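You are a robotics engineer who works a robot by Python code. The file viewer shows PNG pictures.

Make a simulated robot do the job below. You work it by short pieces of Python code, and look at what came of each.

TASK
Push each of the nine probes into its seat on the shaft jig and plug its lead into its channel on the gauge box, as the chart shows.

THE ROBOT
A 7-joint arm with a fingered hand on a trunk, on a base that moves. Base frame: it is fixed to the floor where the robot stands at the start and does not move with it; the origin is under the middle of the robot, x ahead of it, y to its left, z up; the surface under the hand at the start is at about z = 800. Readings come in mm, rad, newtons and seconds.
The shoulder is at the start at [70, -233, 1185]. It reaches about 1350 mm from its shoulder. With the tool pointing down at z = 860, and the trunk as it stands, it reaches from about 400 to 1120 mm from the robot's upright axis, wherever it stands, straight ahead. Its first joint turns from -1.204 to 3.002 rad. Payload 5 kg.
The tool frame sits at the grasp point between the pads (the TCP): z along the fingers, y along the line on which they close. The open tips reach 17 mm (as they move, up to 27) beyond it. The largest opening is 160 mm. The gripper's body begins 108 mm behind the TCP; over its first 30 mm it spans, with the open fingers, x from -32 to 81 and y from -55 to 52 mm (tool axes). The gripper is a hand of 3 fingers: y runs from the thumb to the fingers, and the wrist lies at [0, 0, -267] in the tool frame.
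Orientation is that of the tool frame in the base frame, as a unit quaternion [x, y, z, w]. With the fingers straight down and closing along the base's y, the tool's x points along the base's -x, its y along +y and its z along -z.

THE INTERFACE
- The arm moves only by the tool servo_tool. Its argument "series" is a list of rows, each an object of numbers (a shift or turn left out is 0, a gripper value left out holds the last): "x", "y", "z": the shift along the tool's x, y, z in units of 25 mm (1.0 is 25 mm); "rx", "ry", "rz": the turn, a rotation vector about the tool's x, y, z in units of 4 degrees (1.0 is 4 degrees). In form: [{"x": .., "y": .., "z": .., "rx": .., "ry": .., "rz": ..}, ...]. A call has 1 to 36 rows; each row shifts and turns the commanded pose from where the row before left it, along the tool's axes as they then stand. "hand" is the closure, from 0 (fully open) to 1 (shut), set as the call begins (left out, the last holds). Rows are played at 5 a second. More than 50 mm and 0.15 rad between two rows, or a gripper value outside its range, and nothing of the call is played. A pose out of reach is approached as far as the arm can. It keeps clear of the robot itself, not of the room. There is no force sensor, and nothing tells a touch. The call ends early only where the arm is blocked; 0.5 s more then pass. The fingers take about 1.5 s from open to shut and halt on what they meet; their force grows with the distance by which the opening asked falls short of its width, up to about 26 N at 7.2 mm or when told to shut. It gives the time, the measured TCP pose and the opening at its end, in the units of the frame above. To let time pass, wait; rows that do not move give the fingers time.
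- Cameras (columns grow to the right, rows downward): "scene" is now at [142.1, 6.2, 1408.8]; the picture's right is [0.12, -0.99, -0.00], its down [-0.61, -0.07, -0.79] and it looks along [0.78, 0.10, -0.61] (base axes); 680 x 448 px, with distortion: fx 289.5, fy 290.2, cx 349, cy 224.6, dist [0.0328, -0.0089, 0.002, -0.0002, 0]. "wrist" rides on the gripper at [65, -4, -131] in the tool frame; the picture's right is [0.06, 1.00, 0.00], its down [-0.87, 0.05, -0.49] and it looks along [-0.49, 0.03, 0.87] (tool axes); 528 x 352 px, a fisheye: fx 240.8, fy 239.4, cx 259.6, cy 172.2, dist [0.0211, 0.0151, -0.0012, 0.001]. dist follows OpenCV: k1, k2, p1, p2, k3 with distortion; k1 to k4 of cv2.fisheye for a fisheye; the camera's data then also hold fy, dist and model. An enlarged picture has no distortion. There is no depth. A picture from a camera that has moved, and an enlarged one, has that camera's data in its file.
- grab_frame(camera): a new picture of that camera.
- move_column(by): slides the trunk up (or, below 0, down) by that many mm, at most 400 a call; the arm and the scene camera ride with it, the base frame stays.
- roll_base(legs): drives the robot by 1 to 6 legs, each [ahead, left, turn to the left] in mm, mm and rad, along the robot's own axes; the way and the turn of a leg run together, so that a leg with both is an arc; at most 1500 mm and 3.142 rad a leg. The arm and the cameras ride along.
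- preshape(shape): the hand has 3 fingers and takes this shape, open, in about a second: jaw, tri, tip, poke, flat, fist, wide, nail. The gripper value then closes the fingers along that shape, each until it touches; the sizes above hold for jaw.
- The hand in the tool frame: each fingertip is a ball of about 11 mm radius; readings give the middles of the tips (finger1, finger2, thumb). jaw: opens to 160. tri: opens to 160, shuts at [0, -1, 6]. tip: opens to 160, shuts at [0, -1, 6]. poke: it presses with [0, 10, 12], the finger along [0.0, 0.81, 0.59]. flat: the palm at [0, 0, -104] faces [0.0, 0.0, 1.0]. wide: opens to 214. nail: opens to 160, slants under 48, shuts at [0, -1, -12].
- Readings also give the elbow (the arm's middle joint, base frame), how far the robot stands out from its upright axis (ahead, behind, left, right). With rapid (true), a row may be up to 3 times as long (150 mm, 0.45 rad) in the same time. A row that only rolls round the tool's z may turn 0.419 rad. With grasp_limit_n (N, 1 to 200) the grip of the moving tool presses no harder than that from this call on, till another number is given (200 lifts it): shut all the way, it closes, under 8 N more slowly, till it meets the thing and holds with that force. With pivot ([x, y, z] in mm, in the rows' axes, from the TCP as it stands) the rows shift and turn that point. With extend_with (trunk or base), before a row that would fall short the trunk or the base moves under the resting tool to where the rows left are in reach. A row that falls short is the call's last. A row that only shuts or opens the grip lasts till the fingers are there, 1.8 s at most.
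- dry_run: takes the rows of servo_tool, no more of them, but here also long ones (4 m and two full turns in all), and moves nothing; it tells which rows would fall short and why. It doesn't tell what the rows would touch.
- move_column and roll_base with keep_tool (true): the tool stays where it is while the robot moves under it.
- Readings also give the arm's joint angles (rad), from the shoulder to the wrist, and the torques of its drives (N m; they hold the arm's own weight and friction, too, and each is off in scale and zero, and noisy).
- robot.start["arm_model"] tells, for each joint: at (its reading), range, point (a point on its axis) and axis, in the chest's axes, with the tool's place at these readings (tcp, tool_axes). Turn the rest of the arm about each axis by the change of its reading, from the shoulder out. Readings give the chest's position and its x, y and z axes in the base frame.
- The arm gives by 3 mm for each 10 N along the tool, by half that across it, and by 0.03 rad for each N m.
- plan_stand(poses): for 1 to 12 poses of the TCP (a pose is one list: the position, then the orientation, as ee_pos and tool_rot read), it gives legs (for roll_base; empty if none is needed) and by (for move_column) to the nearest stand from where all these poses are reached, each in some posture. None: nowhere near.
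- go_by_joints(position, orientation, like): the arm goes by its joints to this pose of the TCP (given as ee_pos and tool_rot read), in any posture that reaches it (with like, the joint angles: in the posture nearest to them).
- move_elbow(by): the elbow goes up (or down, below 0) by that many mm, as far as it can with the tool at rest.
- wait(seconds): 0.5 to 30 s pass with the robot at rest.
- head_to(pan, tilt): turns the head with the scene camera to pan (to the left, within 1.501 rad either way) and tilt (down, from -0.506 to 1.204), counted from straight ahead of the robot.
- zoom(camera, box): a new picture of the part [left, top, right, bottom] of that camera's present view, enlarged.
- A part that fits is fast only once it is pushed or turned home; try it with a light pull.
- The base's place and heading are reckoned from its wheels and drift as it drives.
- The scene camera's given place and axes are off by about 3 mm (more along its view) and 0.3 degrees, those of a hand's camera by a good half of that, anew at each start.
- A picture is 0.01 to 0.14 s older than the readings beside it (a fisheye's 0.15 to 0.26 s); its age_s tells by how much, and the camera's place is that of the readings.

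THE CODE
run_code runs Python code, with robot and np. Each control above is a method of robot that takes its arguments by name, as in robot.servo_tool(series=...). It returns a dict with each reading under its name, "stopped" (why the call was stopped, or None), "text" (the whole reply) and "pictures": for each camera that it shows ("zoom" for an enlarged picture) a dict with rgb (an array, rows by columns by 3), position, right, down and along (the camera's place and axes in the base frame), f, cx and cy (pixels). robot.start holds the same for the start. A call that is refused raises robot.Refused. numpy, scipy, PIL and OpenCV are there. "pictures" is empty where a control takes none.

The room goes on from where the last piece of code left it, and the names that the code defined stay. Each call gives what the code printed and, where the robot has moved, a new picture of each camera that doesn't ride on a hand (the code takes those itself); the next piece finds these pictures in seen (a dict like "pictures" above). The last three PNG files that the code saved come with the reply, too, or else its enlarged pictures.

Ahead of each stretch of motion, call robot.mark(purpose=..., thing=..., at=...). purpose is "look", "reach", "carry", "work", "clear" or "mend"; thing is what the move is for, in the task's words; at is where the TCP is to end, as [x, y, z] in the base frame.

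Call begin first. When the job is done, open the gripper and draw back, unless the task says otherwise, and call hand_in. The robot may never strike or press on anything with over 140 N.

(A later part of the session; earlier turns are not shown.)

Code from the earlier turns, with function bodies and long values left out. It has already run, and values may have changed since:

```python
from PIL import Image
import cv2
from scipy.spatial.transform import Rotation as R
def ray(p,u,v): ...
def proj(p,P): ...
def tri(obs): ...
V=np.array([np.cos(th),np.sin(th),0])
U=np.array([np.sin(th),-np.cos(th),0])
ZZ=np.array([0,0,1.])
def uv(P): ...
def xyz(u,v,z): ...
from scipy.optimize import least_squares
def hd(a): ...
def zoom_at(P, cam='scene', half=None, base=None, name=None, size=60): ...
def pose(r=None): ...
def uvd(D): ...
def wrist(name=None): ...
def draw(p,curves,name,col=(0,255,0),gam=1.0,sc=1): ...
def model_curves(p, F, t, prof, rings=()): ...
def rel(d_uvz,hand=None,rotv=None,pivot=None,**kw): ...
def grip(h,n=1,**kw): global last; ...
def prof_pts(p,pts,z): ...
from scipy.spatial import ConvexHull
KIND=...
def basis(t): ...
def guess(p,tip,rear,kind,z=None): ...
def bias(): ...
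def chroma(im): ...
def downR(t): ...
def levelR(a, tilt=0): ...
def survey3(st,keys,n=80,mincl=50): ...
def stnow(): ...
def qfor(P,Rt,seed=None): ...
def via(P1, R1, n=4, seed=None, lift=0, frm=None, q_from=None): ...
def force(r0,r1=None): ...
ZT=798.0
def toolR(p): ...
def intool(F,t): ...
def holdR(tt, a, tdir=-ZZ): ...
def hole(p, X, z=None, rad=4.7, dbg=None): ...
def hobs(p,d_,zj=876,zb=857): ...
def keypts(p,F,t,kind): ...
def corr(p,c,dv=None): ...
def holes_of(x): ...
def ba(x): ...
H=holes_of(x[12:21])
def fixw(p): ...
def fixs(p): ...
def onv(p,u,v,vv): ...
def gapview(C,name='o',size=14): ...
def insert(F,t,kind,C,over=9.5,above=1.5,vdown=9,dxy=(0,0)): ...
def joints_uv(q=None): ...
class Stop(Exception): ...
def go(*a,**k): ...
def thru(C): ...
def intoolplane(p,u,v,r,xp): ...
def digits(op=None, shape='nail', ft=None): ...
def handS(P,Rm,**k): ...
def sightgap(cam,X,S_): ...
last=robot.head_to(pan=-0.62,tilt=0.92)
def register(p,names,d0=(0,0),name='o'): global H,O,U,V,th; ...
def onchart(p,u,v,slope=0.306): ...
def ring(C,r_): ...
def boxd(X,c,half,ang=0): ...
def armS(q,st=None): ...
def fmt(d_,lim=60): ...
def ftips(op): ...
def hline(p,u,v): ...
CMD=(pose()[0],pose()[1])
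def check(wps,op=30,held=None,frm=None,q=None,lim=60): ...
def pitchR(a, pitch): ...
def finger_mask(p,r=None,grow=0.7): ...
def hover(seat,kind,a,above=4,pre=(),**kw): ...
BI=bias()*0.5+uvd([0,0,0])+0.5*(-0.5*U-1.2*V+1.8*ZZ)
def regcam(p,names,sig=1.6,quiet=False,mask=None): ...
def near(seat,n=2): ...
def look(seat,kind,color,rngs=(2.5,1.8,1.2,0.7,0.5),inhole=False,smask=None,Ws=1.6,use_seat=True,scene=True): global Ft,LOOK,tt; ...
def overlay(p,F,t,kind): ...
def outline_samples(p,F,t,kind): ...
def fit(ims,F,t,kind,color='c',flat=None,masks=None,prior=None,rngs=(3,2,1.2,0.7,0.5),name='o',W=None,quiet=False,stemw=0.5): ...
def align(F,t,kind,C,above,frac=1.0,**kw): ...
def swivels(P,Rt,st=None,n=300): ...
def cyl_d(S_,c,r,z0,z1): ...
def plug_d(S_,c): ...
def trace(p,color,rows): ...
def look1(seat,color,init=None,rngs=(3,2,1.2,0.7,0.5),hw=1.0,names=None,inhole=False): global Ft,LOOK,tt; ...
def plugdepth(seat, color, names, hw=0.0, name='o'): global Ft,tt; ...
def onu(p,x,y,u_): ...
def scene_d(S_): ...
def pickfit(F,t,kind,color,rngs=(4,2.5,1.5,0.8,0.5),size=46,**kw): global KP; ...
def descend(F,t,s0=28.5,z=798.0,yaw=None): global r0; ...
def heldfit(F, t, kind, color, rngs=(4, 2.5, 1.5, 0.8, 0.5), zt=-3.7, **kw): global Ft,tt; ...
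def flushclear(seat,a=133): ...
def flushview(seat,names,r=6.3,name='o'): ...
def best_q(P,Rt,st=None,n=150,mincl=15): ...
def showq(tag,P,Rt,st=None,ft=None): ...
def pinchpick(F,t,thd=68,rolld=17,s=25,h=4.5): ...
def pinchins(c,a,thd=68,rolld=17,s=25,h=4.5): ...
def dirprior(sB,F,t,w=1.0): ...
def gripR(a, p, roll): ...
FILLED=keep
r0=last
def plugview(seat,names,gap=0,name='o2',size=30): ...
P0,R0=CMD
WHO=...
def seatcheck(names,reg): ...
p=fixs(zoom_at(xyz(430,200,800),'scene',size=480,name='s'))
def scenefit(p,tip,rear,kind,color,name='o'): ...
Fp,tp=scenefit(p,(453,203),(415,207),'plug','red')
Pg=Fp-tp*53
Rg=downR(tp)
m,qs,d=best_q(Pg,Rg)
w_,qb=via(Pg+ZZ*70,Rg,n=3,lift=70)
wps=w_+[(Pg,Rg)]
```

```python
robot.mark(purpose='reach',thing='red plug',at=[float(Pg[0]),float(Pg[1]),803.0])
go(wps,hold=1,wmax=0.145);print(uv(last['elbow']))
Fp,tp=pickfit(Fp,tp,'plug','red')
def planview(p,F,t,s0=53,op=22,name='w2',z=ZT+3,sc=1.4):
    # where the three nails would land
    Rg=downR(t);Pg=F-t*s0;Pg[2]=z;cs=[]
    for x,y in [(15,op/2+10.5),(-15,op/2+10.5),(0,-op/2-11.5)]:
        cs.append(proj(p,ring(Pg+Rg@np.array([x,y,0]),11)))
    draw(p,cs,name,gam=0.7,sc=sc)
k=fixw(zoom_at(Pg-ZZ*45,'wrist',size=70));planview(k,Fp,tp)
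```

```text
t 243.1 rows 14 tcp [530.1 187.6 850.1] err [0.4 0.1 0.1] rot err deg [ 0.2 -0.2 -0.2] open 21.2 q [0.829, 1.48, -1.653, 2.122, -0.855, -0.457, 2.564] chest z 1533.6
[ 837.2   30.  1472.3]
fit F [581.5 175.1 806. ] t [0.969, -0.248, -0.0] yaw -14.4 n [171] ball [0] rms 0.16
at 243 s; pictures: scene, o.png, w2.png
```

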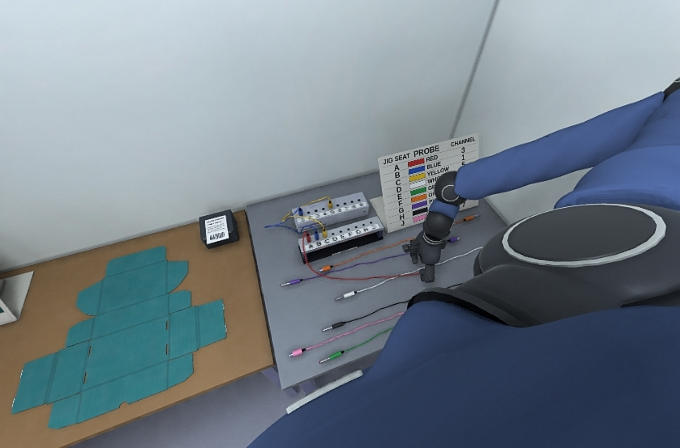

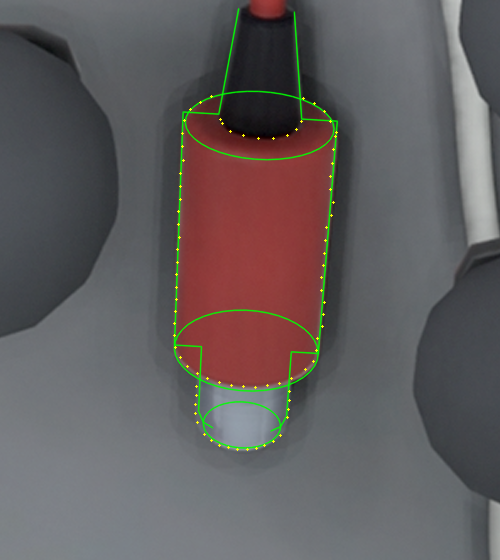

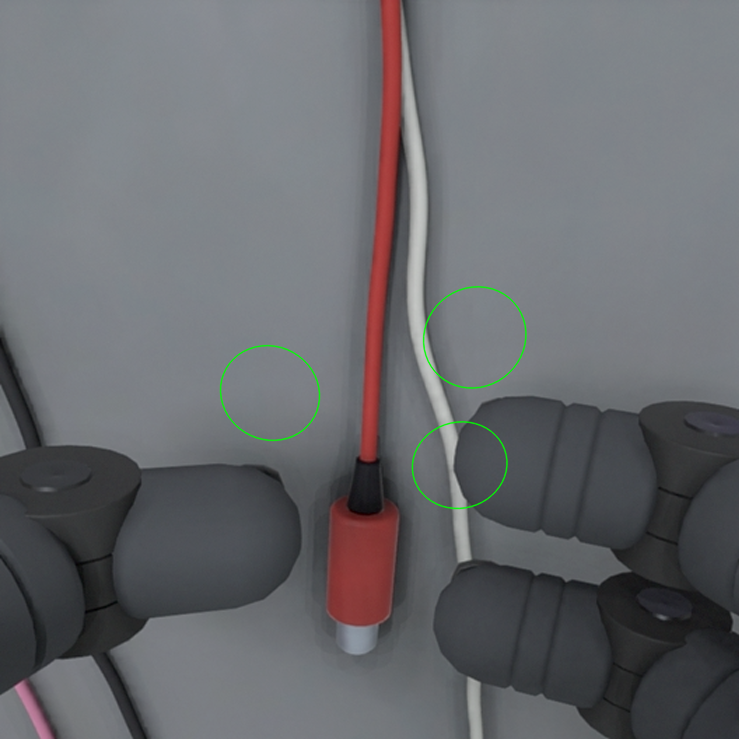

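```python
def descend(F,t,s0=28.5,z=798.0,yaw=None,side=0,**kw):
    global r0
    b=bias();b[2]=0;Rg=downR(t if yaw is None else hd(yaw));Pg=F-t*s0-b+Rg[:,1]*side;Pg[2]=z-1.0
    r0=last;go([(Pg+ZZ*14,Rg),(Pg,Rg)],vmax=14,hold=1,**kw);print('force',force(r0),'off',uvd(pose()[0]-(F-t*s0)))
descend(Fp,tp,s0=52.5,z=803.5,side=-1.0,hand=0.905)
k=fixw(zoom_at(pose()[0],'wrist',size=50));draw(k,[],'w2',gam=0.6,sc=1.2)
```

```text
t 244.5 rows 6 tcp [531.2 188.  801.4] err [ 1.2  1.  -1.1] rot err deg [ 0.2 -0.2 -0.3] open 15.2 q [0.773, 1.422, -1.67, 2.044, -0.771, -0.469, 2.517] chest z 1534.3
force [-0.5  0.1 -1.4] off [ 0.5 -0.1 -4.6]
at 245 s; pictures: scene, w2.png
```

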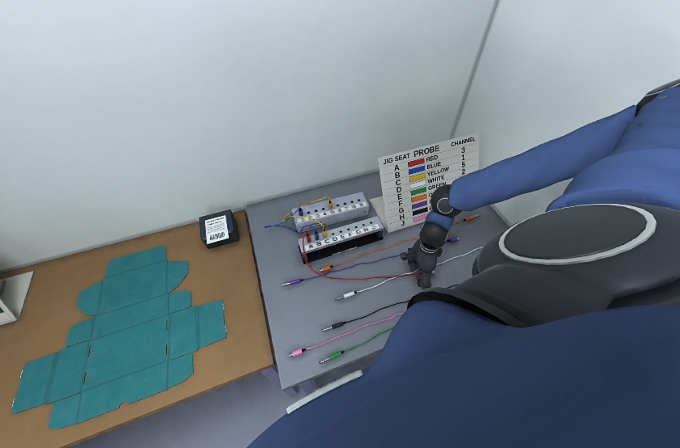

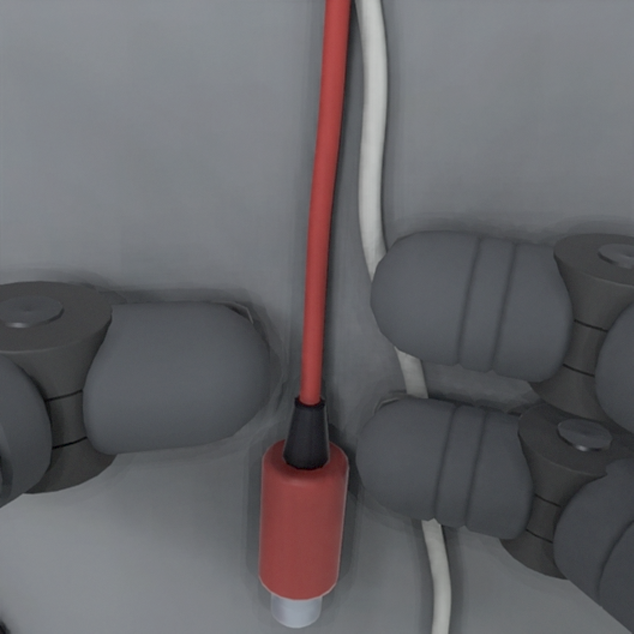

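```python
grip(1.0,n=4,grasp_limit_n=5)
robot.mark(purpose='carry',thing='red plug to channel 3',at=[float(x) for x in H['3']+ZZ*60])
rel([-6,2,55],vmax=12,hold=1);print(last['fingertips'])
P,Rm=pose();Wn=wrist('w')
kB=fixw(zoom_at(P-Rm[:,0]*30-ZZ*10,'wrist',base=Wn,size=46));draw(kB,[],'w2',gam=0.6,sc=1)
p=fixs(zoom_at(P,'scene',size=130,name='s'))
```

```text
t 246.4 open 0.0 [[15.2, 4.7, -11.6], [-14.7, 7.4, -12.0], [0.2, -8.8, -13.1]] tcp [531.3 188.  801.8] tq [14.0, 24.66, 11.09, 6.97, -0.02, 0.02, 0.5] None
t 248.1 rows 8 tcp [524.5 190.1 856.2] err [ 0.5  1.  -1.3] rot err deg [ 0.2 -0.2 -0.3] open 0.0 q [0.813, 1.478, -1.616, 2.135, -0.88, -0.459, 2.581] chest z 1534.3
[[15.3, 2.9, -12.3], [-14.7, 7.4, -12.0], [-0.2, -8.1, -12.5]]
at 248 s; pictures: scene, w.png, w2.png, s.png
```

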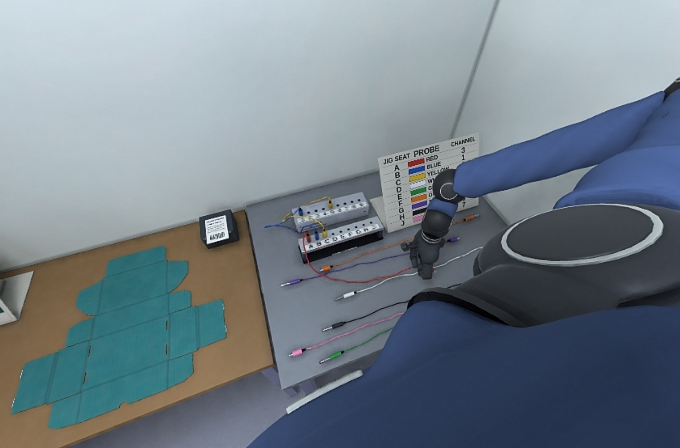

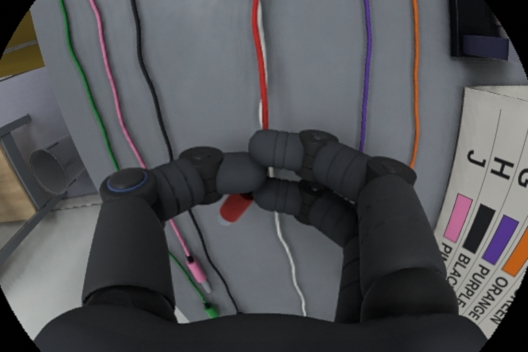

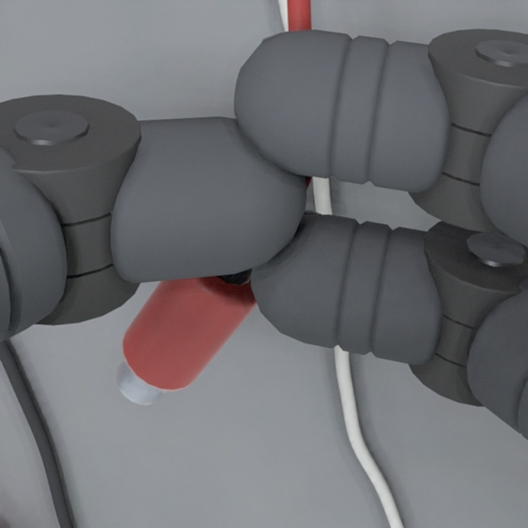

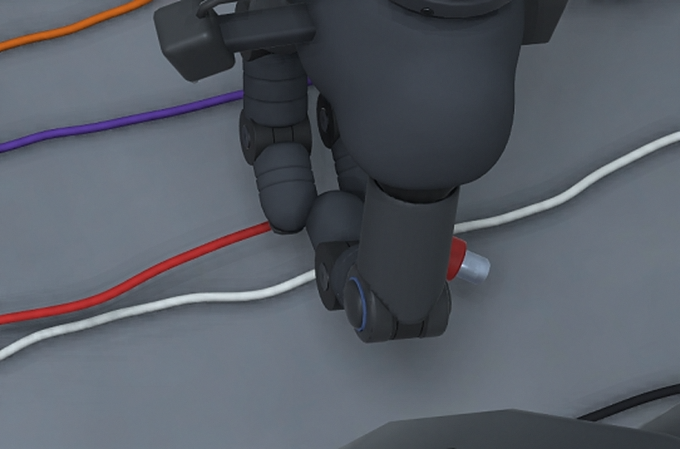

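```python
X1,e1=tri([(p,457,260),(kB,155,362)]);print(uv(X1),e1,Rm.T@(X1-P))
t_=Rm@np.array([-0.86,-0.46,0.2])
sB=fixs(zoom_at(X1,'scene',size=55))
F,t=fit([kB],X1,t_,'plug','red',masks=[finger_mask(kB)],rngs=(4,3,2,1.2,0.7,0.5),prior=lambda F2,t2:0.1*(Rm.T@(F2-41*t2-P)-np.array([-11,0,-2])));Ft,tt=intool(F,t);HG=Ft-41*tt;print(HG)
Ri=gripR(148,28,-30);print('plug dir',uvd(Ri@tt*100))
P1=H['3']+ZZ*16-Ri@(Ft+tt*11.5)-BI
w_,qb=via(P1+ZZ*30,Ri,n=5,seed=[0.845,1.237,-1.566,1.77,0.091,-0.096,2.264])
pos=[xyz(440,250,1030),xyz(330,350,1190),xyz(250,460,1200),xyz(235,490,1060)]
wps=[(p_,w[1]) for p_,w in zip(pos,w_[:4])]+[w_[-1],(P1,Ri)]
check(wps,op=2,lim=100)
go(wps,dry=True,wmax=0.145)
```

```text
[565.9 159.2 854.2] [1.26, 1.26] [-47.8 -19.4   1.8]
fit F [569.2 160.  848.7] t [0.746, -0.578, -0.33] yaw -37.8 n [95] ball [0] rms 0.10
in tool: F [-50.9 -17.8   7.3] t [-0.869, -0.371, 0.326] roll -23.1 tilt 19.0 dist [('8.0', 's 71.6'), ('9.9', 's 47.1'), ('11.2', 's 54.1')]
[-15.3  -2.6  -6.1]
plug dir [ 18.9   1.5 -98.2]
rows 22 hand {'table': 73, 'box': 56, 'jig': 58, 'chart': 64, 'probes': 50, 'plugs': 42} arm {'side': 68, 'chart': 64, 'prop': 109} joint margin 0.10 q end [0.73, 1.16, -1.42, 1.68, 0.02, 0.13, 2.12] elbow [ 754.  132. 1348.]
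dry 22 every row is in reach
fingertips at the last pose, as now bent (base frame): [[1048.0, 239.0, 953.0], [1061.0, 221.0, 932.0], [1042.0, 230.0, 937.0]]
at 248 s; pictures: scene, o.png
```

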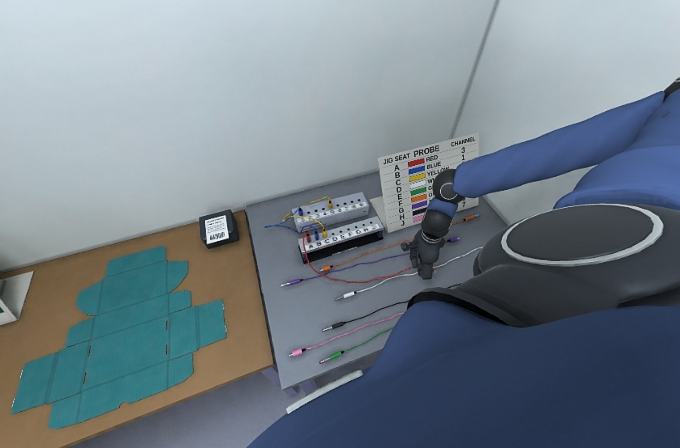

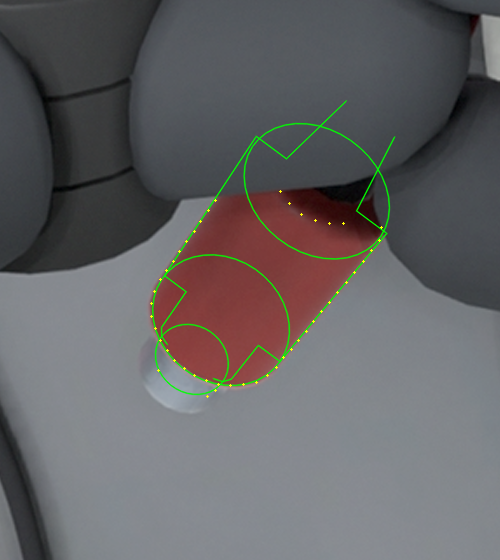

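```python
_outline0=globals().get('_outline0',outline_samples)
NOREL=True
def outline_samples(p,F,t,kind):
    S_=_outline0(p,F,t,kind)
    return S_[S_[:,5]!=4] if (NOREL and kind=='plug') else S_
t_=Rm@np.array([-0.88,-0.45,0.12])
F,t=fit([kB,sB],P+Rm@np.array([-49,-20,3]),t_,'plug','red',masks=[finger_mask(kB),finger_mask(sB)],rngs=(3,2,1.2,0.7,0.5),stemw=1,W=[1,0.3]);Ft,tt=intool(F,t);HG=Ft-41*tt;print(HG)
```

```text
fit F [567.2 160.4 852.2] t [0.738, -0.665, -0.118] yaw -42.0 n [105, 41] ball [0, 0] rms 0.08
in tool: F [-48.9 -17.9   3.8] t [-0.882, -0.457, 0.114] roll -27.4 tilt 6.6 dist [('13.9', 's 67.9'), ('12.8', 's 43.5'), ('17.4', 's 49.3')]
[-12.7   0.8  -0.9]
at 248 s; pictures: o.png
```

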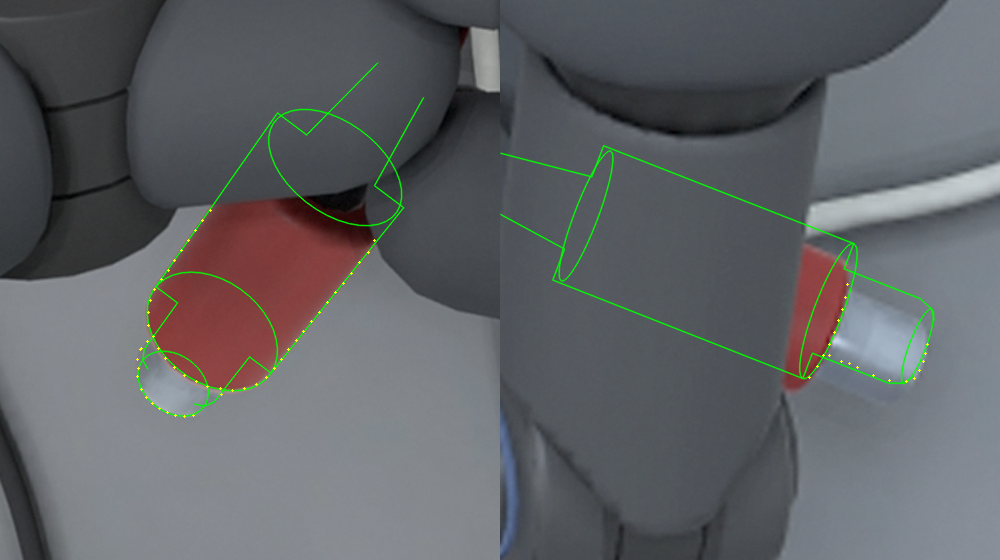

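```python
def look1(seat,color,names,init=None,rngs=(3,2,1.2,0.7,0.5),hw=0.2):
    global Ft,tt,LOOK
    P,Rm=pose();Wn=wrist();F=P+Rm@Ft;t=Rm@tt
    wide=fixw(zoom_at(np.mean([H[c_] for c_ in names+[seat]],0)+ZZ*5,'wrist',base=Wn,size=75));wide=regcam(wide,names,mask=finger_mask(wide,grow=4));sh=wide.get('shift',np.zeros(3))
    kB=fixw(zoom_at(F-t*4,'wrist',base=Wn,size=40));mw=finger_mask(kB);kB['position']=kB['position']+sh
    hg=P+sh+Rm@HG
    if init is not None:
        o,d=ray(*init);o=o+sh;b_=(o-hg)@d;c_=(o-hg)@(o-hg)-41**2;dd=np.sqrt(max(0,b_*b_-c_));cand=[o+d*(-b_+s_*dd) for s_ in (-1,1)]
        F=min(cand,key=lambda c:np.linalg.norm(c-F));t=(F-hg)/np.linalg.norm(F-hg)
    else: F=F+sh
    F,t=fit([kB],F,t,'plug',color,masks=[mw],rngs=rngs,stemw=1,prior=lambda F2,t2:hw*(F2-41*t2-hg));Ft,tt=intool(F-sh,t)
    print('tip-hole',uvd(F+t*11-H[seat]),'lean',np.degrees(uvd(t)[:2]).round(1),'hinge off',uvd(F-41*t-hg),'hinge',(Ft-41*tt).round(1));LOOK=([kB],[mw],sh)
    return F,t,H[seat]
Ri=gripR(148,28,-30);print('plug dir',uvd(Ri@tt*100))
P1=H['3']+ZZ*14-Ri@(Ft+tt*11)-BI
wps=[(p_,w[1]) for p_,w in zip(pos,w_[:4])]+[(P1+ZZ*30,Ri),(P1,Ri)]
go(wps,hold=2,wmax=0.145,grasp_limit_n=24);print(last['fingertips'],uv(last['elbow']))
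F,t,C=look1('3','red',['3','4'],rngs=(5,3,2,1.2,0.7,0.5))
Wn=wrist('w');p=fixs(zoom_at(xyz(250,480,900),'scene',size=220,name='s'))
```

```text
plug dir [ 33.4 -15.5 -93. ]
t 253.4 rows 24 tcp [240.9 562.2 929.9] err [0.8 1.2 2.2] rot err deg [ 0.1  0.  -0.1] open 0.0 q [0.724, 1.152, -1.395, 1.677, 0.007, 0.12, 2.11] chest z 1533.5
[[15.4, 0.5, -12.7], [-14.8, 6.6, -10.3], [-0.2, -5.8, -13.4]] [ 752.   125.  1343.4]
  reg ['3', '4'] shift [-0.6  2.  -2. ] max res 0.6
fit F [260.  558.8 879.5] t [0.158, -0.264, -0.951] yaw -59.0 n [30] ball [0] rms 0.24
in tool: F [-48.  -20.8   5.4] t [-0.77, -0.605, 0.204] roll -38.2 tilt 11.7 dist [('22.9', 's 65.4'), ('6.7', 's 45.3'), ('19.8', 's 49.7')]
tip-hole [-4.5  0.8 11.8] lean [  9.1 -15.1] hinge off [ 4.6  2.5 -0.5] hinge [-16.4   4.   -2.9]
at 253 s; pictures: scene, o.png, w.png, s.png
```

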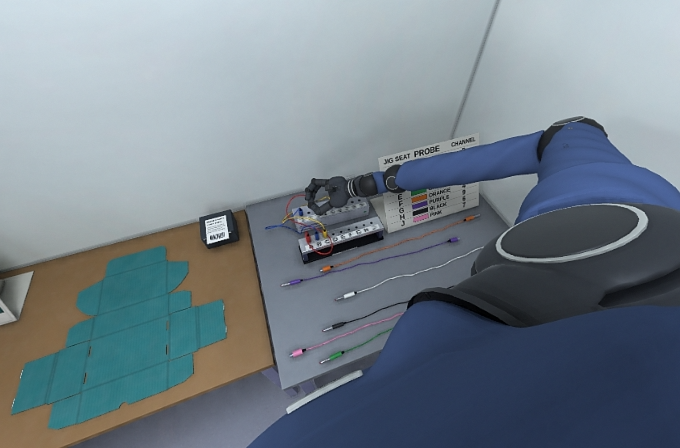

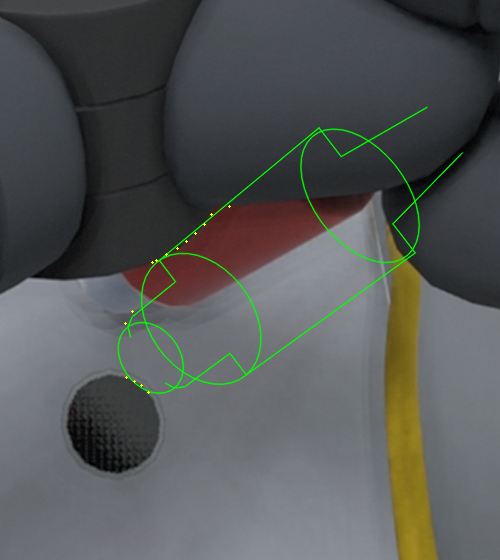

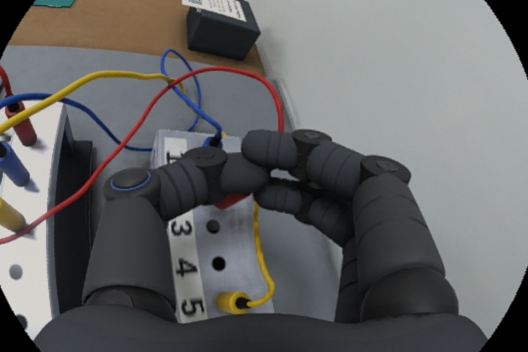

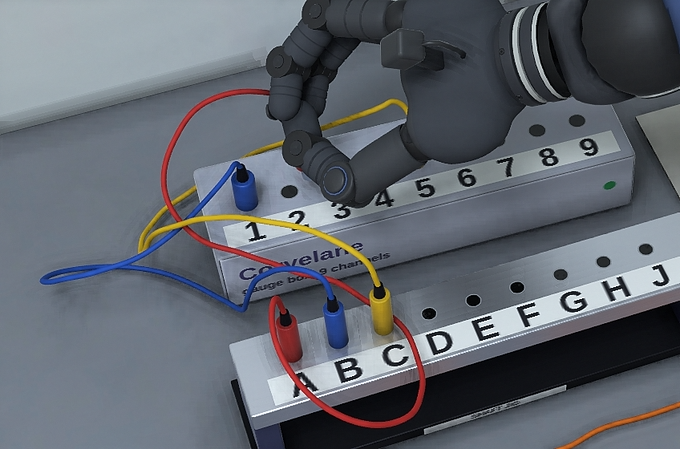

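```python
P,Rm=pose();Wn=wrist()
kB=fixw(zoom_at(P+Rm@np.array([-35,-28,3]),'wrist',base=Wn,size=32));draw(kB,[],'w2',gam=0.55,sc=1.3)
sB=fixs(zoom_at(P+Rm@np.array([-35,-28,3]),'scene',size=50));draw(sB,[],'s',gam=0.7,sc=1)
```

```text
at 253 s; pictures: w2.png, s.png
```

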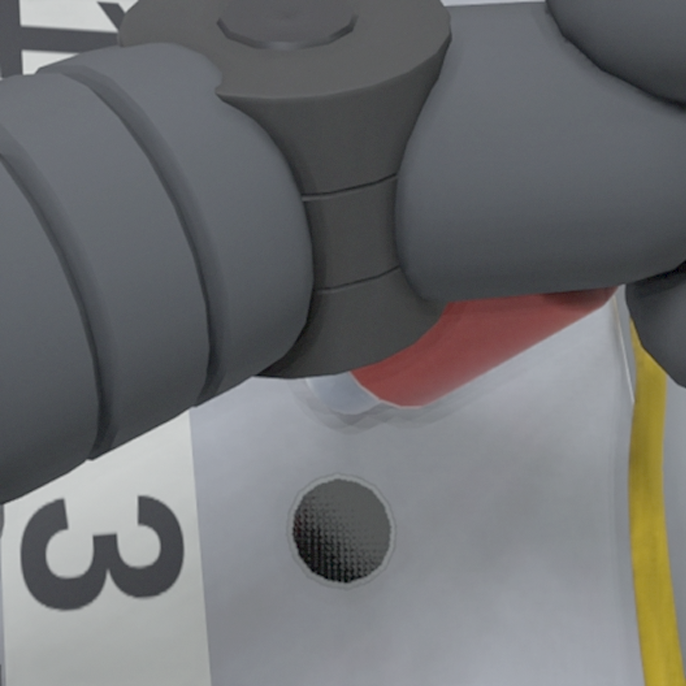

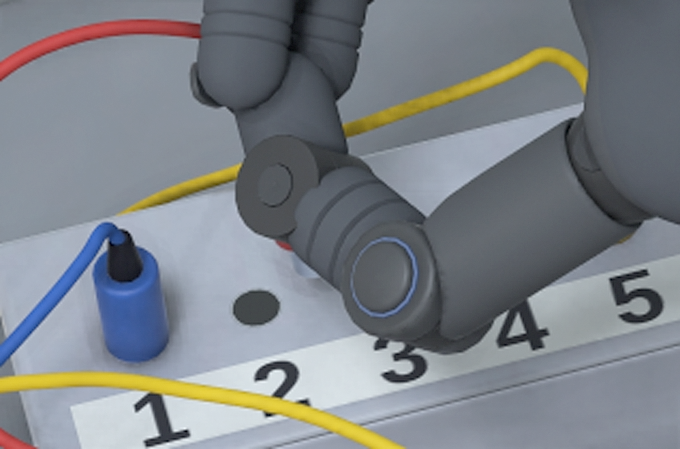

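```python
F,t,C=look1('3','red',['3','4'],init=(kB,395/1.3,345/1.3),rngs=(3,2,1.2,0.7,0.5),hw=0.3)
sw=fixs(zoom_at(xyz(320,480,865),'scene',size=170));sw=regcam(sw,list('289DEFGH'),mask=finger_mask(sw,grow=7));sB['position']=sB['position']+sw.get('shift',0)
draw(sB,overlay(sB,F,t,'plug'),'s',gam=0.7,sc=1)
```

```text
reg ['3', '4'] shift [-0.6  2.  -2. ] max res 0.6
fit F [251.7 553.4 883.5] t [0.087, -0.397, -0.914] yaw -77.6 n [60] ball [0] rms 0.16
in tool: F [-38.8 -25.8   7.2] t [-0.67, -0.721, 0.176] roll -47.1 tilt 10.2 dist [('23.8', 's 58.8'), ('11.1', 's 42.5'), ('19.6', 's 43.9')]
tip-hole [-13.5  -6.1  16.2] lean [  5.  -22.7] hinge off [-0.7  2.6  2. ] hinge [-11.3   3.7  -0. ]
  reg ['2', '8', '9', 'D', 'E', 'F', 'G', 'H'] shift [-0.  -0.4  0.5] max res 0.8
at 253 s; pictures: o.png, s.png
```

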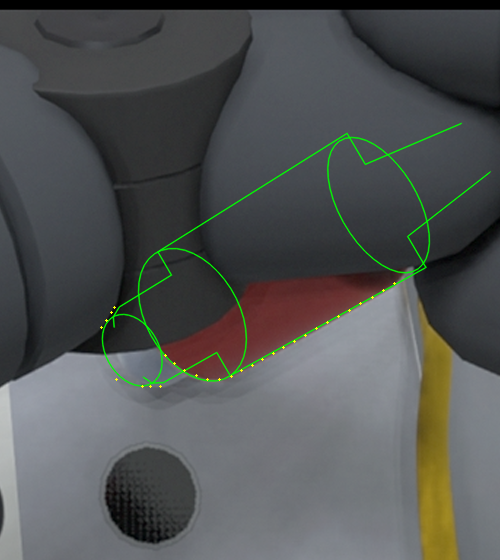

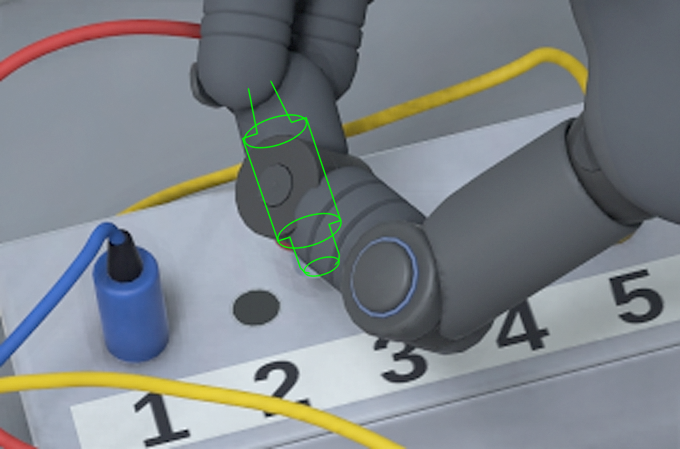

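```python
def look2(seat,color,names,snames,rngs=(2,1.2,0.7,0.5),hw=0.3,Ws=1.0,grow=2.5):
    global Ft,tt,LOOK
    P,Rm=pose();Wn=wrist();F=P+Rm@Ft;t=Rm@tt
    wide=fixw(zoom_at(np.mean([H[c_] for c_ in names+[seat]],0)+ZZ*5,'wrist',base=Wn,size=75));wide=regcam(wide,names,mask=finger_mask(wide,grow=4));sh=wide.get('shift',np.zeros(3))
    kB=fixw(zoom_at(F-t*4,'wrist',base=Wn,size=36));mw=finger_mask(kB,grow=grow);kB['position']=kB['position']+sh
    sw=fixs(zoom_at(xyz(320,480,865),'scene',size=170));sw=regcam(sw,snames,mask=finger_mask(sw,grow=7))
    sB=fixs(zoom_at(F+sh,'scene',size=50));sB['position']=sB['position']-sh;ms=finger_mask(sB,grow=grow);sB['position']=sB['position']+sh+sw.get('shift',0)
    hg=P+sh+Rm@HG
    F,t=fit([kB,sB],F+sh,t,'plug',color,masks=[mw,ms],W=[1,Ws],rngs=rngs,stemw=1,prior=lambda F2,t2:hw*(F2-41*t2-hg));Ft,tt=intool(F-sh,t)
    print('tip-hole',uvd(F+t*11-H[seat]),'lean',np.degrees(uvd(t)[:2]).round(1),'hinge off',uvd(F-41*t-hg),'hinge',(Ft-41*tt).round(1));LOOK=([kB,sB],[mw,ms],sh)
    return F,t,H[seat]
HG=np.array([-11,2.5,-1.]);tt=np.array([-0.66,-0.70,0.25]);tt/=np.linalg.norm(tt);Ft=HG+41*tt
F,t,C=look2('3','red',['3','4'],list('289DEFGH'),hw=0.15)
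```

```text
reg ['3', '4'] shift [-0.6  2.  -1.9] max res 0.6
  reg ['2', '8', '9', 'D', 'E', 'F', 'G', 'H'] shift [-0.  -0.4  0.4] max res 0.9
fit F [251.8 553.  884.7] t [0.071, -0.387, -0.92] yaw -79.6 n [56, 0] ball [0, 0] rms 0.10
in tool: F [-37.8 -25.6   6.4] t [-0.667, -0.719, 0.197] roll -47.2 tilt 11.3 dist [('22.7', 's 58.0'), ('10.0', 's 41.8'), ('18.2', 's 43.2')]
tip-hole [-13.6  -6.4  17.4] lean [  4.1 -22.1] hinge off [0.6 0.8 1.3] hinge [-10.5   3.9  -1.7]
at 253 s; pictures: o.png
```

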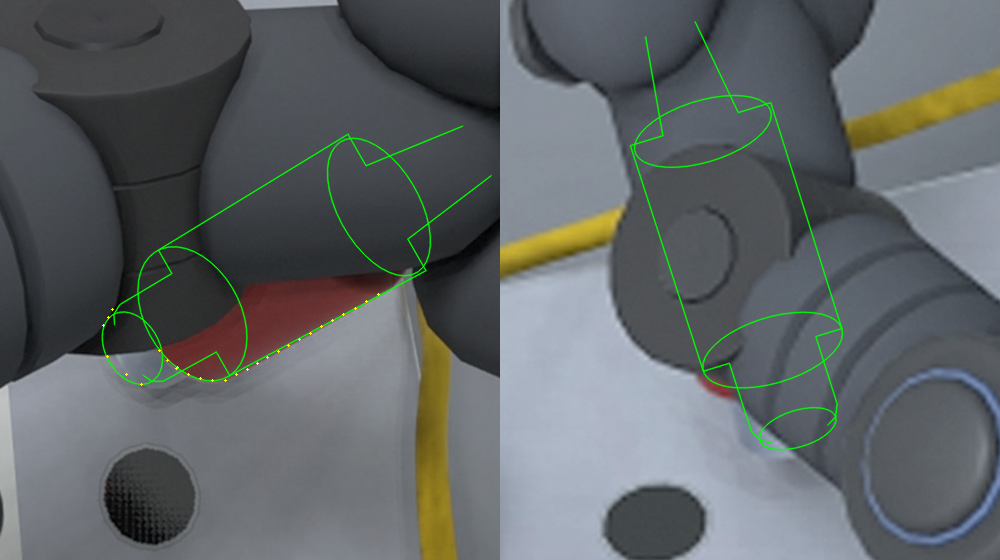

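```python
def hull_of(p,F,t,rings):
    a_,b_=basis(t);ang=np.linspace(0,2*np.pi,60,endpoint=False)
    X=np.array([F-s*t+r_*(np.cos(x)*a_+np.sin(x)*b_) for s,r_ in rings for x in ang]);px=proj(p,X);return px[ConvexHull(px).vertices].astype(np.float32)
RB=[(0,8),(27.2,8),(29,6.2)];RS=KIND['plug']['prof'][:4]
def manfit(obs,F,t,prior=None):
    a_,b_=basis(t)
    def un(x): return F+x[:3],R.from_rotvec(a_*x[3]/30+b_*x[4]/30).apply(t)
    def res(x):
        F2,t2=un(x);out=[]
        for p,rings,pts,w in obs:
            h=hull_of(p,F2,t2,rings);sc=p['f']/((F2-p['position'])@p['along'])
            out+=[w*cv2.pointPolygonTest(h,(float(q[0]),float(q[1])),True)/sc for q in pts]
        return np.r_[out,prior(F2,t2) if prior else []]
    s=least_squares(res,np.zeros(5),diff_step=None,x_scale=1,jac=lambda x:np.stack([(res(x+e*0.05)-res(x-e*0.05))/0.1 for e in np.eye(5)],1));print('rms %.2f'%np.sqrt(np.mean(s.fun**2)));return un(s.x)
sh=LOOK[2];kk=dict(kB);kk['position']=kB['position']+sh;hg=P+sh+Rm@np.array([-11,2.5,-1.])
F,t=manfit([(kk,RB,np.array([(440,396),(530,347),(600,305),(352,372),(375,395),(410,406)])/1.3,1),(kk,RS,np.array([(308,382),(320,403),(345,414),(365,410)])/1.3,1),(sB,RB,[(277,241),(283,248),(291,250)],0.7),(sB,RS,[(294,255),(297,269),(305,277),(317,277)],0.5)],F,t,prior=lambda F2,t2:0.1*(F2-41*t2-hg))
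Ft,tt=intool(F-sh,t);HG=Ft-41*tt;print('tip-hole',uvd(F+t*11-C),'lean',np.degrees(uvd(t)[:2]).round(1),HG)
draw(kk,overlay(kk,F,t,'plug'),'w2',gam=0.55,sc=1.3);draw(sB,overlay(sB,F,t,'plug'),'s',gam=0.7,sc=1)
```

```text
rms 0.15
in tool: F [-40.3 -25.4   9.1] t [-0.702, -0.672, 0.236] roll -43.7 tilt 13.6 dist [('21.1', 's 61.7'), ('10.8', 's 44.0'), ('17.9', 's 46.7')]
tip-hole [-14.   -3.7  14. ] lean [  4.3 -18.3] [-11.5   2.1  -0.6]
at 253 s; pictures: w2.png, s.png
```

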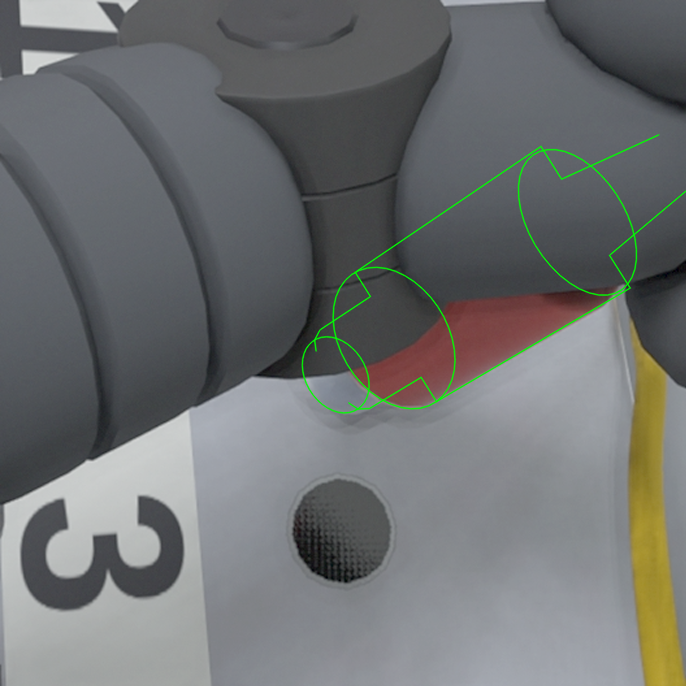

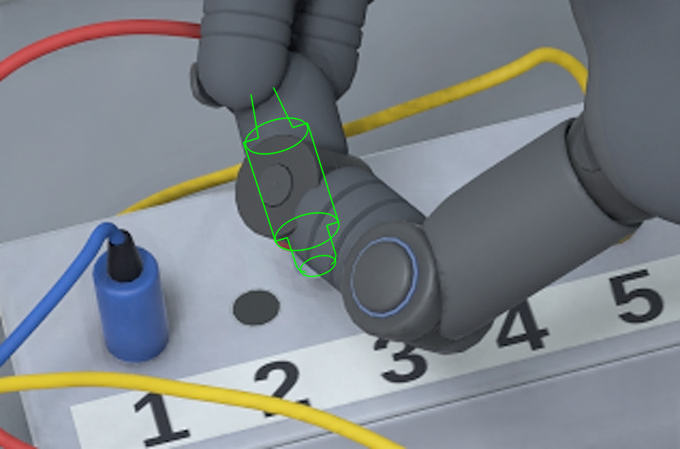

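```python
def track(seat,names,name='o',size=30):
    global LOOK
    P,Rm=pose();Wn=wrist()
    wide=fixw(zoom_at(np.mean([H[c_] for c_ in names+[seat]],0)+ZZ*5,'wrist',base=Wn,size=75));wide=regcam(wide,names,mask=finger_mask(wide,grow=4));sh=wide.get('shift',np.zeros(3))
    F=P+Rm@Ft+sh;t=Rm@tt;k=fixw(zoom_at(F-sh,'wrist',base=Wn,size=size));k['position']=k['position']+sh
    draw(k,overlay(k,F,t,'plug')+[proj(k,ring(H[seat],5.8))],name,gam=0.55,sc=1.3);LOOK=([k],[None],sh)
    print('tip-hole',uvd(F+t*11-H[seat]),'lean',np.degrees(uvd(t)[:2]).round(1),'hinge-hole',uvd(F-41*t-H[seat]));return F,t,H[seat]
rel(uvd(C+ZZ*4.5-(F+t*11)),vmax=8,hold=2)
F,t,C=track('3',['4'])
```

```text
t 254.8 rows 6 tcp [256.2 564.4 918.7] err [ 2.  -0.3  0.6] rot err deg [ 0.  -0.1 -0.1] open 0.0 q [0.735, 1.154, -1.422, 1.648, 0.026, 0.152, 2.114] chest z 1533.1
  reg ['4'] shift [-1.1  1.4  0.6] max res 0.0
tip-hole [ 0.8 -2.   5.4] lean [  4.4 -18.2] hinge-hole [-3.2 14.5 54.5]
at 255 s; pictures: scene, o.png
```

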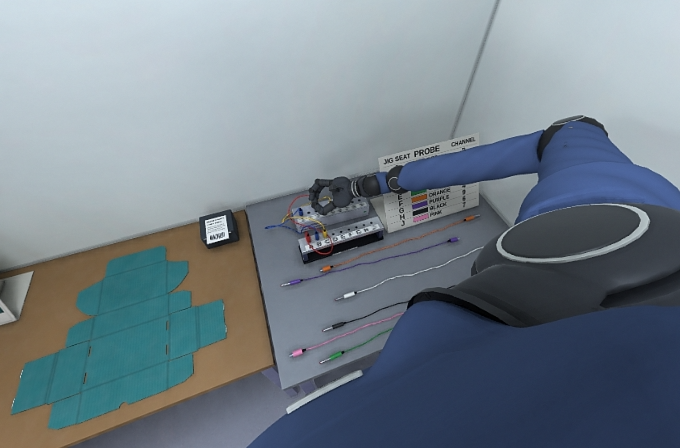

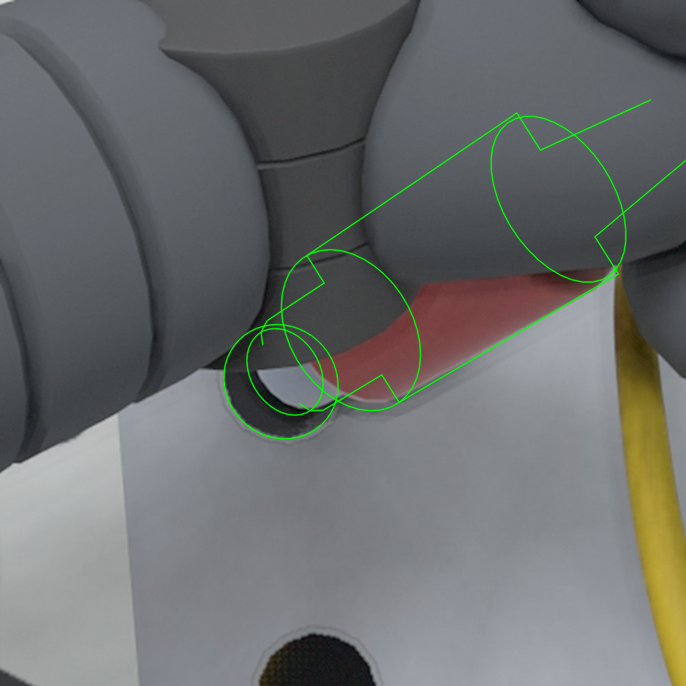

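```python
robot.mark(purpose='work',thing='push red plug into channel 3',at=[float(x) for x in H['3']+ZZ*42])
r0=last;P0,R0=CMD;D=-0.4*U+0.7*V
go([(P0+D-ZZ*2,R0),(P0+D-ZZ*8.5,R0)],vmax=4,hold=1);print(force(r0))
F,t,C=track('3',['4'])
```

```text
t 256.2 rows 5 tcp [254.9 567.2 911.7] err [1.2 1.9 2.1] rot err deg [ 0.1 -0.2 -0.1] open 0.0 q [0.728, 1.143, -1.421, 1.632, 0.031, 0.159, 2.108] chest z 1533.2
[-0.7  1.3  5.1]
  reg ['4'] shift [-0.8  1.6  0.7] max res 0.1
tip-hole [-0.1  1.2 -1.6] lean [  4.3 -18.2] hinge-hole [-4.  17.6 47.6]
at 256 s; pictures: scene, o.png
```

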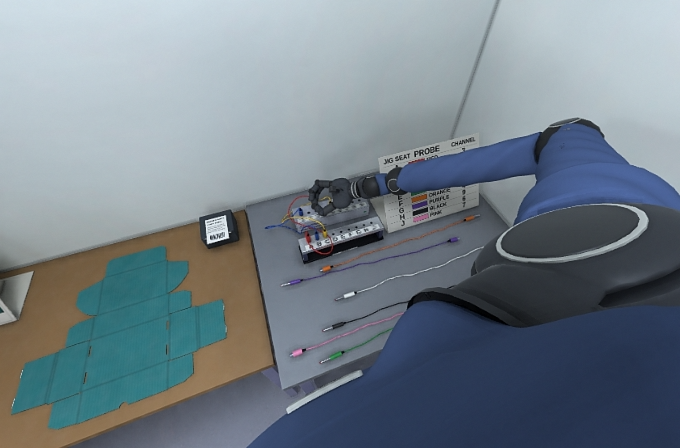

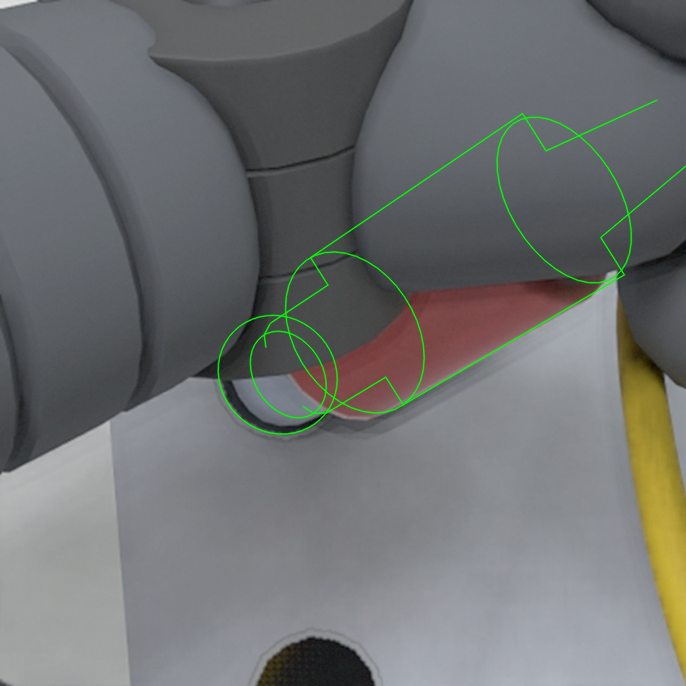

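```python
P0,R0=CMD;D=3.8*U-17.3*V
go([(P0+D*0.5+ZZ*1,R0),(P0+D,R0)],vmax=5,hold=1);print(force(r0),last['fingertips'])
g=plugview('3',['4'],gap=6)
```

```text
t 257.9 rows 6 tcp [259.9 549.1 912.6] err [2.3 1.1 3. ] rot err deg [ 0.3 -0.2 -0.2] open 0.0 q [0.705, 1.164, -1.419, 1.665, 0.049, 0.147, 2.1] chest z 1533.4
[-1.4  1.5  2.4] [[15.1, -0.1, -13.5], [-14.8, 6.6, -10.3], [-0.2, -5.8, -13.4]]
  reg ['4'] shift [-0.8  1.3  0.7] max res 0.0
at 258 s; pictures: scene, o2.png
```

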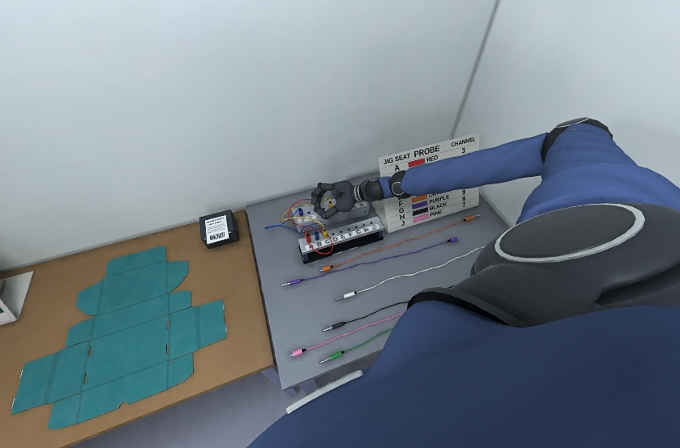

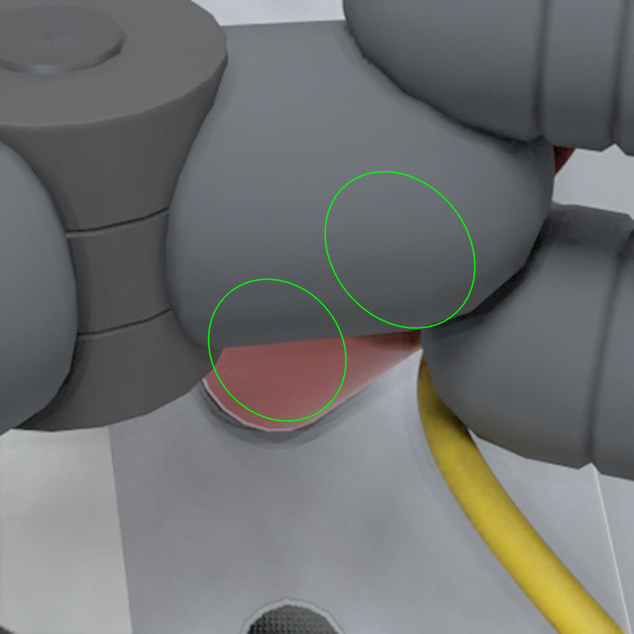

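```python
rel([0,0,-9],vmax=3,hold=0);f=force(r0);print(f,last['fingertips'])
if f[2]<16: rel([0,0,-min(7,(21-f[2])/1.9)],vmax=3,hold=1);print(force(r0),last['fingertips'])
g=plugview('3',['4'])
```

```text
t 259.1 rows 5 tcp [259.4 550.1 906.5] err [1.9 2.1 5.9] rot err deg [ 0.2 -0.3 -0.1] open 0.0 q [0.698, 1.155, -1.419, 1.651, 0.054, 0.154, 2.094] chest z 1533.4
[-1.2  1.2  7.9] [[15.3, -1.1, -14.2], [-14.7, 8.7, -11.5], [-0.1, -4.4, -14.4]]
t 260.2 rows 5 tcp [256.9 552.4 903.1] err [-0.6  4.4  9.4] rot err deg [ 0.3 -0.6 -0.2] open 0.0 q [0.695, 1.148, -1.417, 1.642, 0.058, 0.155, 2.091] chest z 1534.5
[-4.3  3.1 21.3] [[15.3, -1.1, -14.2], [-15.6, 9.6, -10.6], [-0.6, -4.0, -14.3]]
  reg ['4'] shift [-1.1  0.8  0.5] max res 0.0
at 260 s; pictures: scene, o2.png
```

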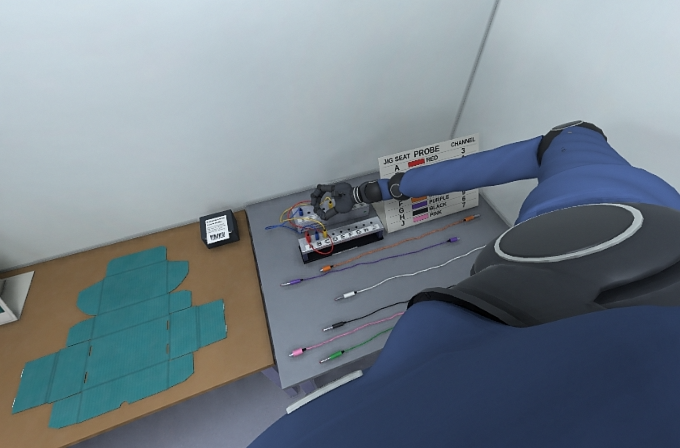

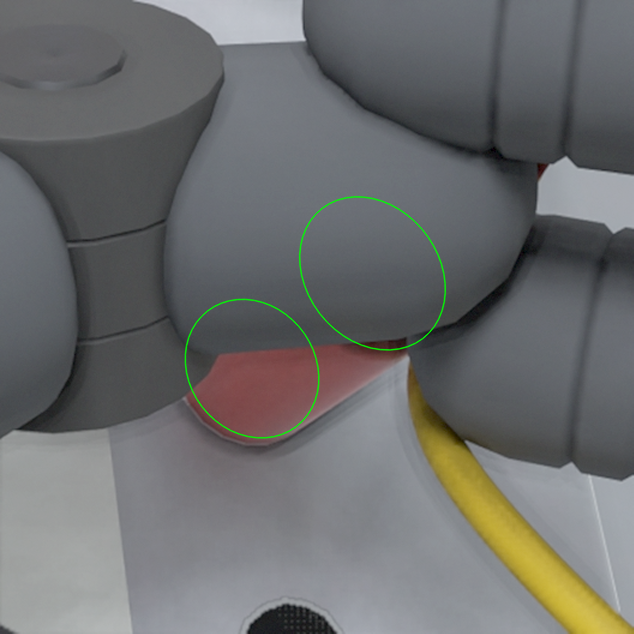

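```python
def pulltest(up1,up2):
    P0,R0=CMD
    go([(P0+ZZ*up1,R0)],vmax=9,grasp_limit_n=6,show=False);f=force(r0);print('unloaded',f,uv(pose()[0]))
    d=float(np.clip((f[2]+3)/1.7,1,up2));go([(P0+ZZ*(up1+d),R0)],vmax=3,hold=1,show=False);print('pull',force(r0),uv(pose()[0]))
pulltest(10,5)
g=plugview('3',['4'])
def leaveplug(seat,color):
    P0,R0=CMD;FILLED.add(seat)
    robot.mark(purpose='clear',thing=color+' plug',at=[float(x) for x in P0-R0[:,2]*55+ZZ*50])
    grip(0.86,grasp_limit_n=24)
    go([(P0-R0[:,2]*25+ZZ*8,R0),(P0-R0[:,2]*55+ZZ*55,R0)],vmax=30,hold=1)
leaveplug('3','red')
Wn=wrist('w');p=fixs(zoom_at(xyz(260,470,880),'scene',size=170,name='s'))
```

```text
unloaded [-3.2  3.4 -0. ] [258.9 549.6 906.7]
pull [-1.7  2.4 -0.2] [259.  549.2 906.9]
  reg ['4'] shift [-0.2  1.2  0.6] max res 0.0
t 263.2 open 22.3 [[15.0, 22.0, -12.2], [-15.7, 22.8, -12.2], [-0.3, -24.6, -13.6]] tcp [259.  549.4 906.8] tq [28.91, 23.3, 18.02, 6.65, 2.77, 0.78, 0.49] None
t 264.6 rows 6 tcp [301.1 523.5 987. ] err [2.4 1.2 0.7] rot err deg [-0.  -0.2 -0.5] open 22.7 q [0.728, 1.312, -1.398, 1.813, 0.014, 0.141, 2.14] chest z 1533.7
at 265 s; pictures: scene, o2.png, w.png, s.png
```

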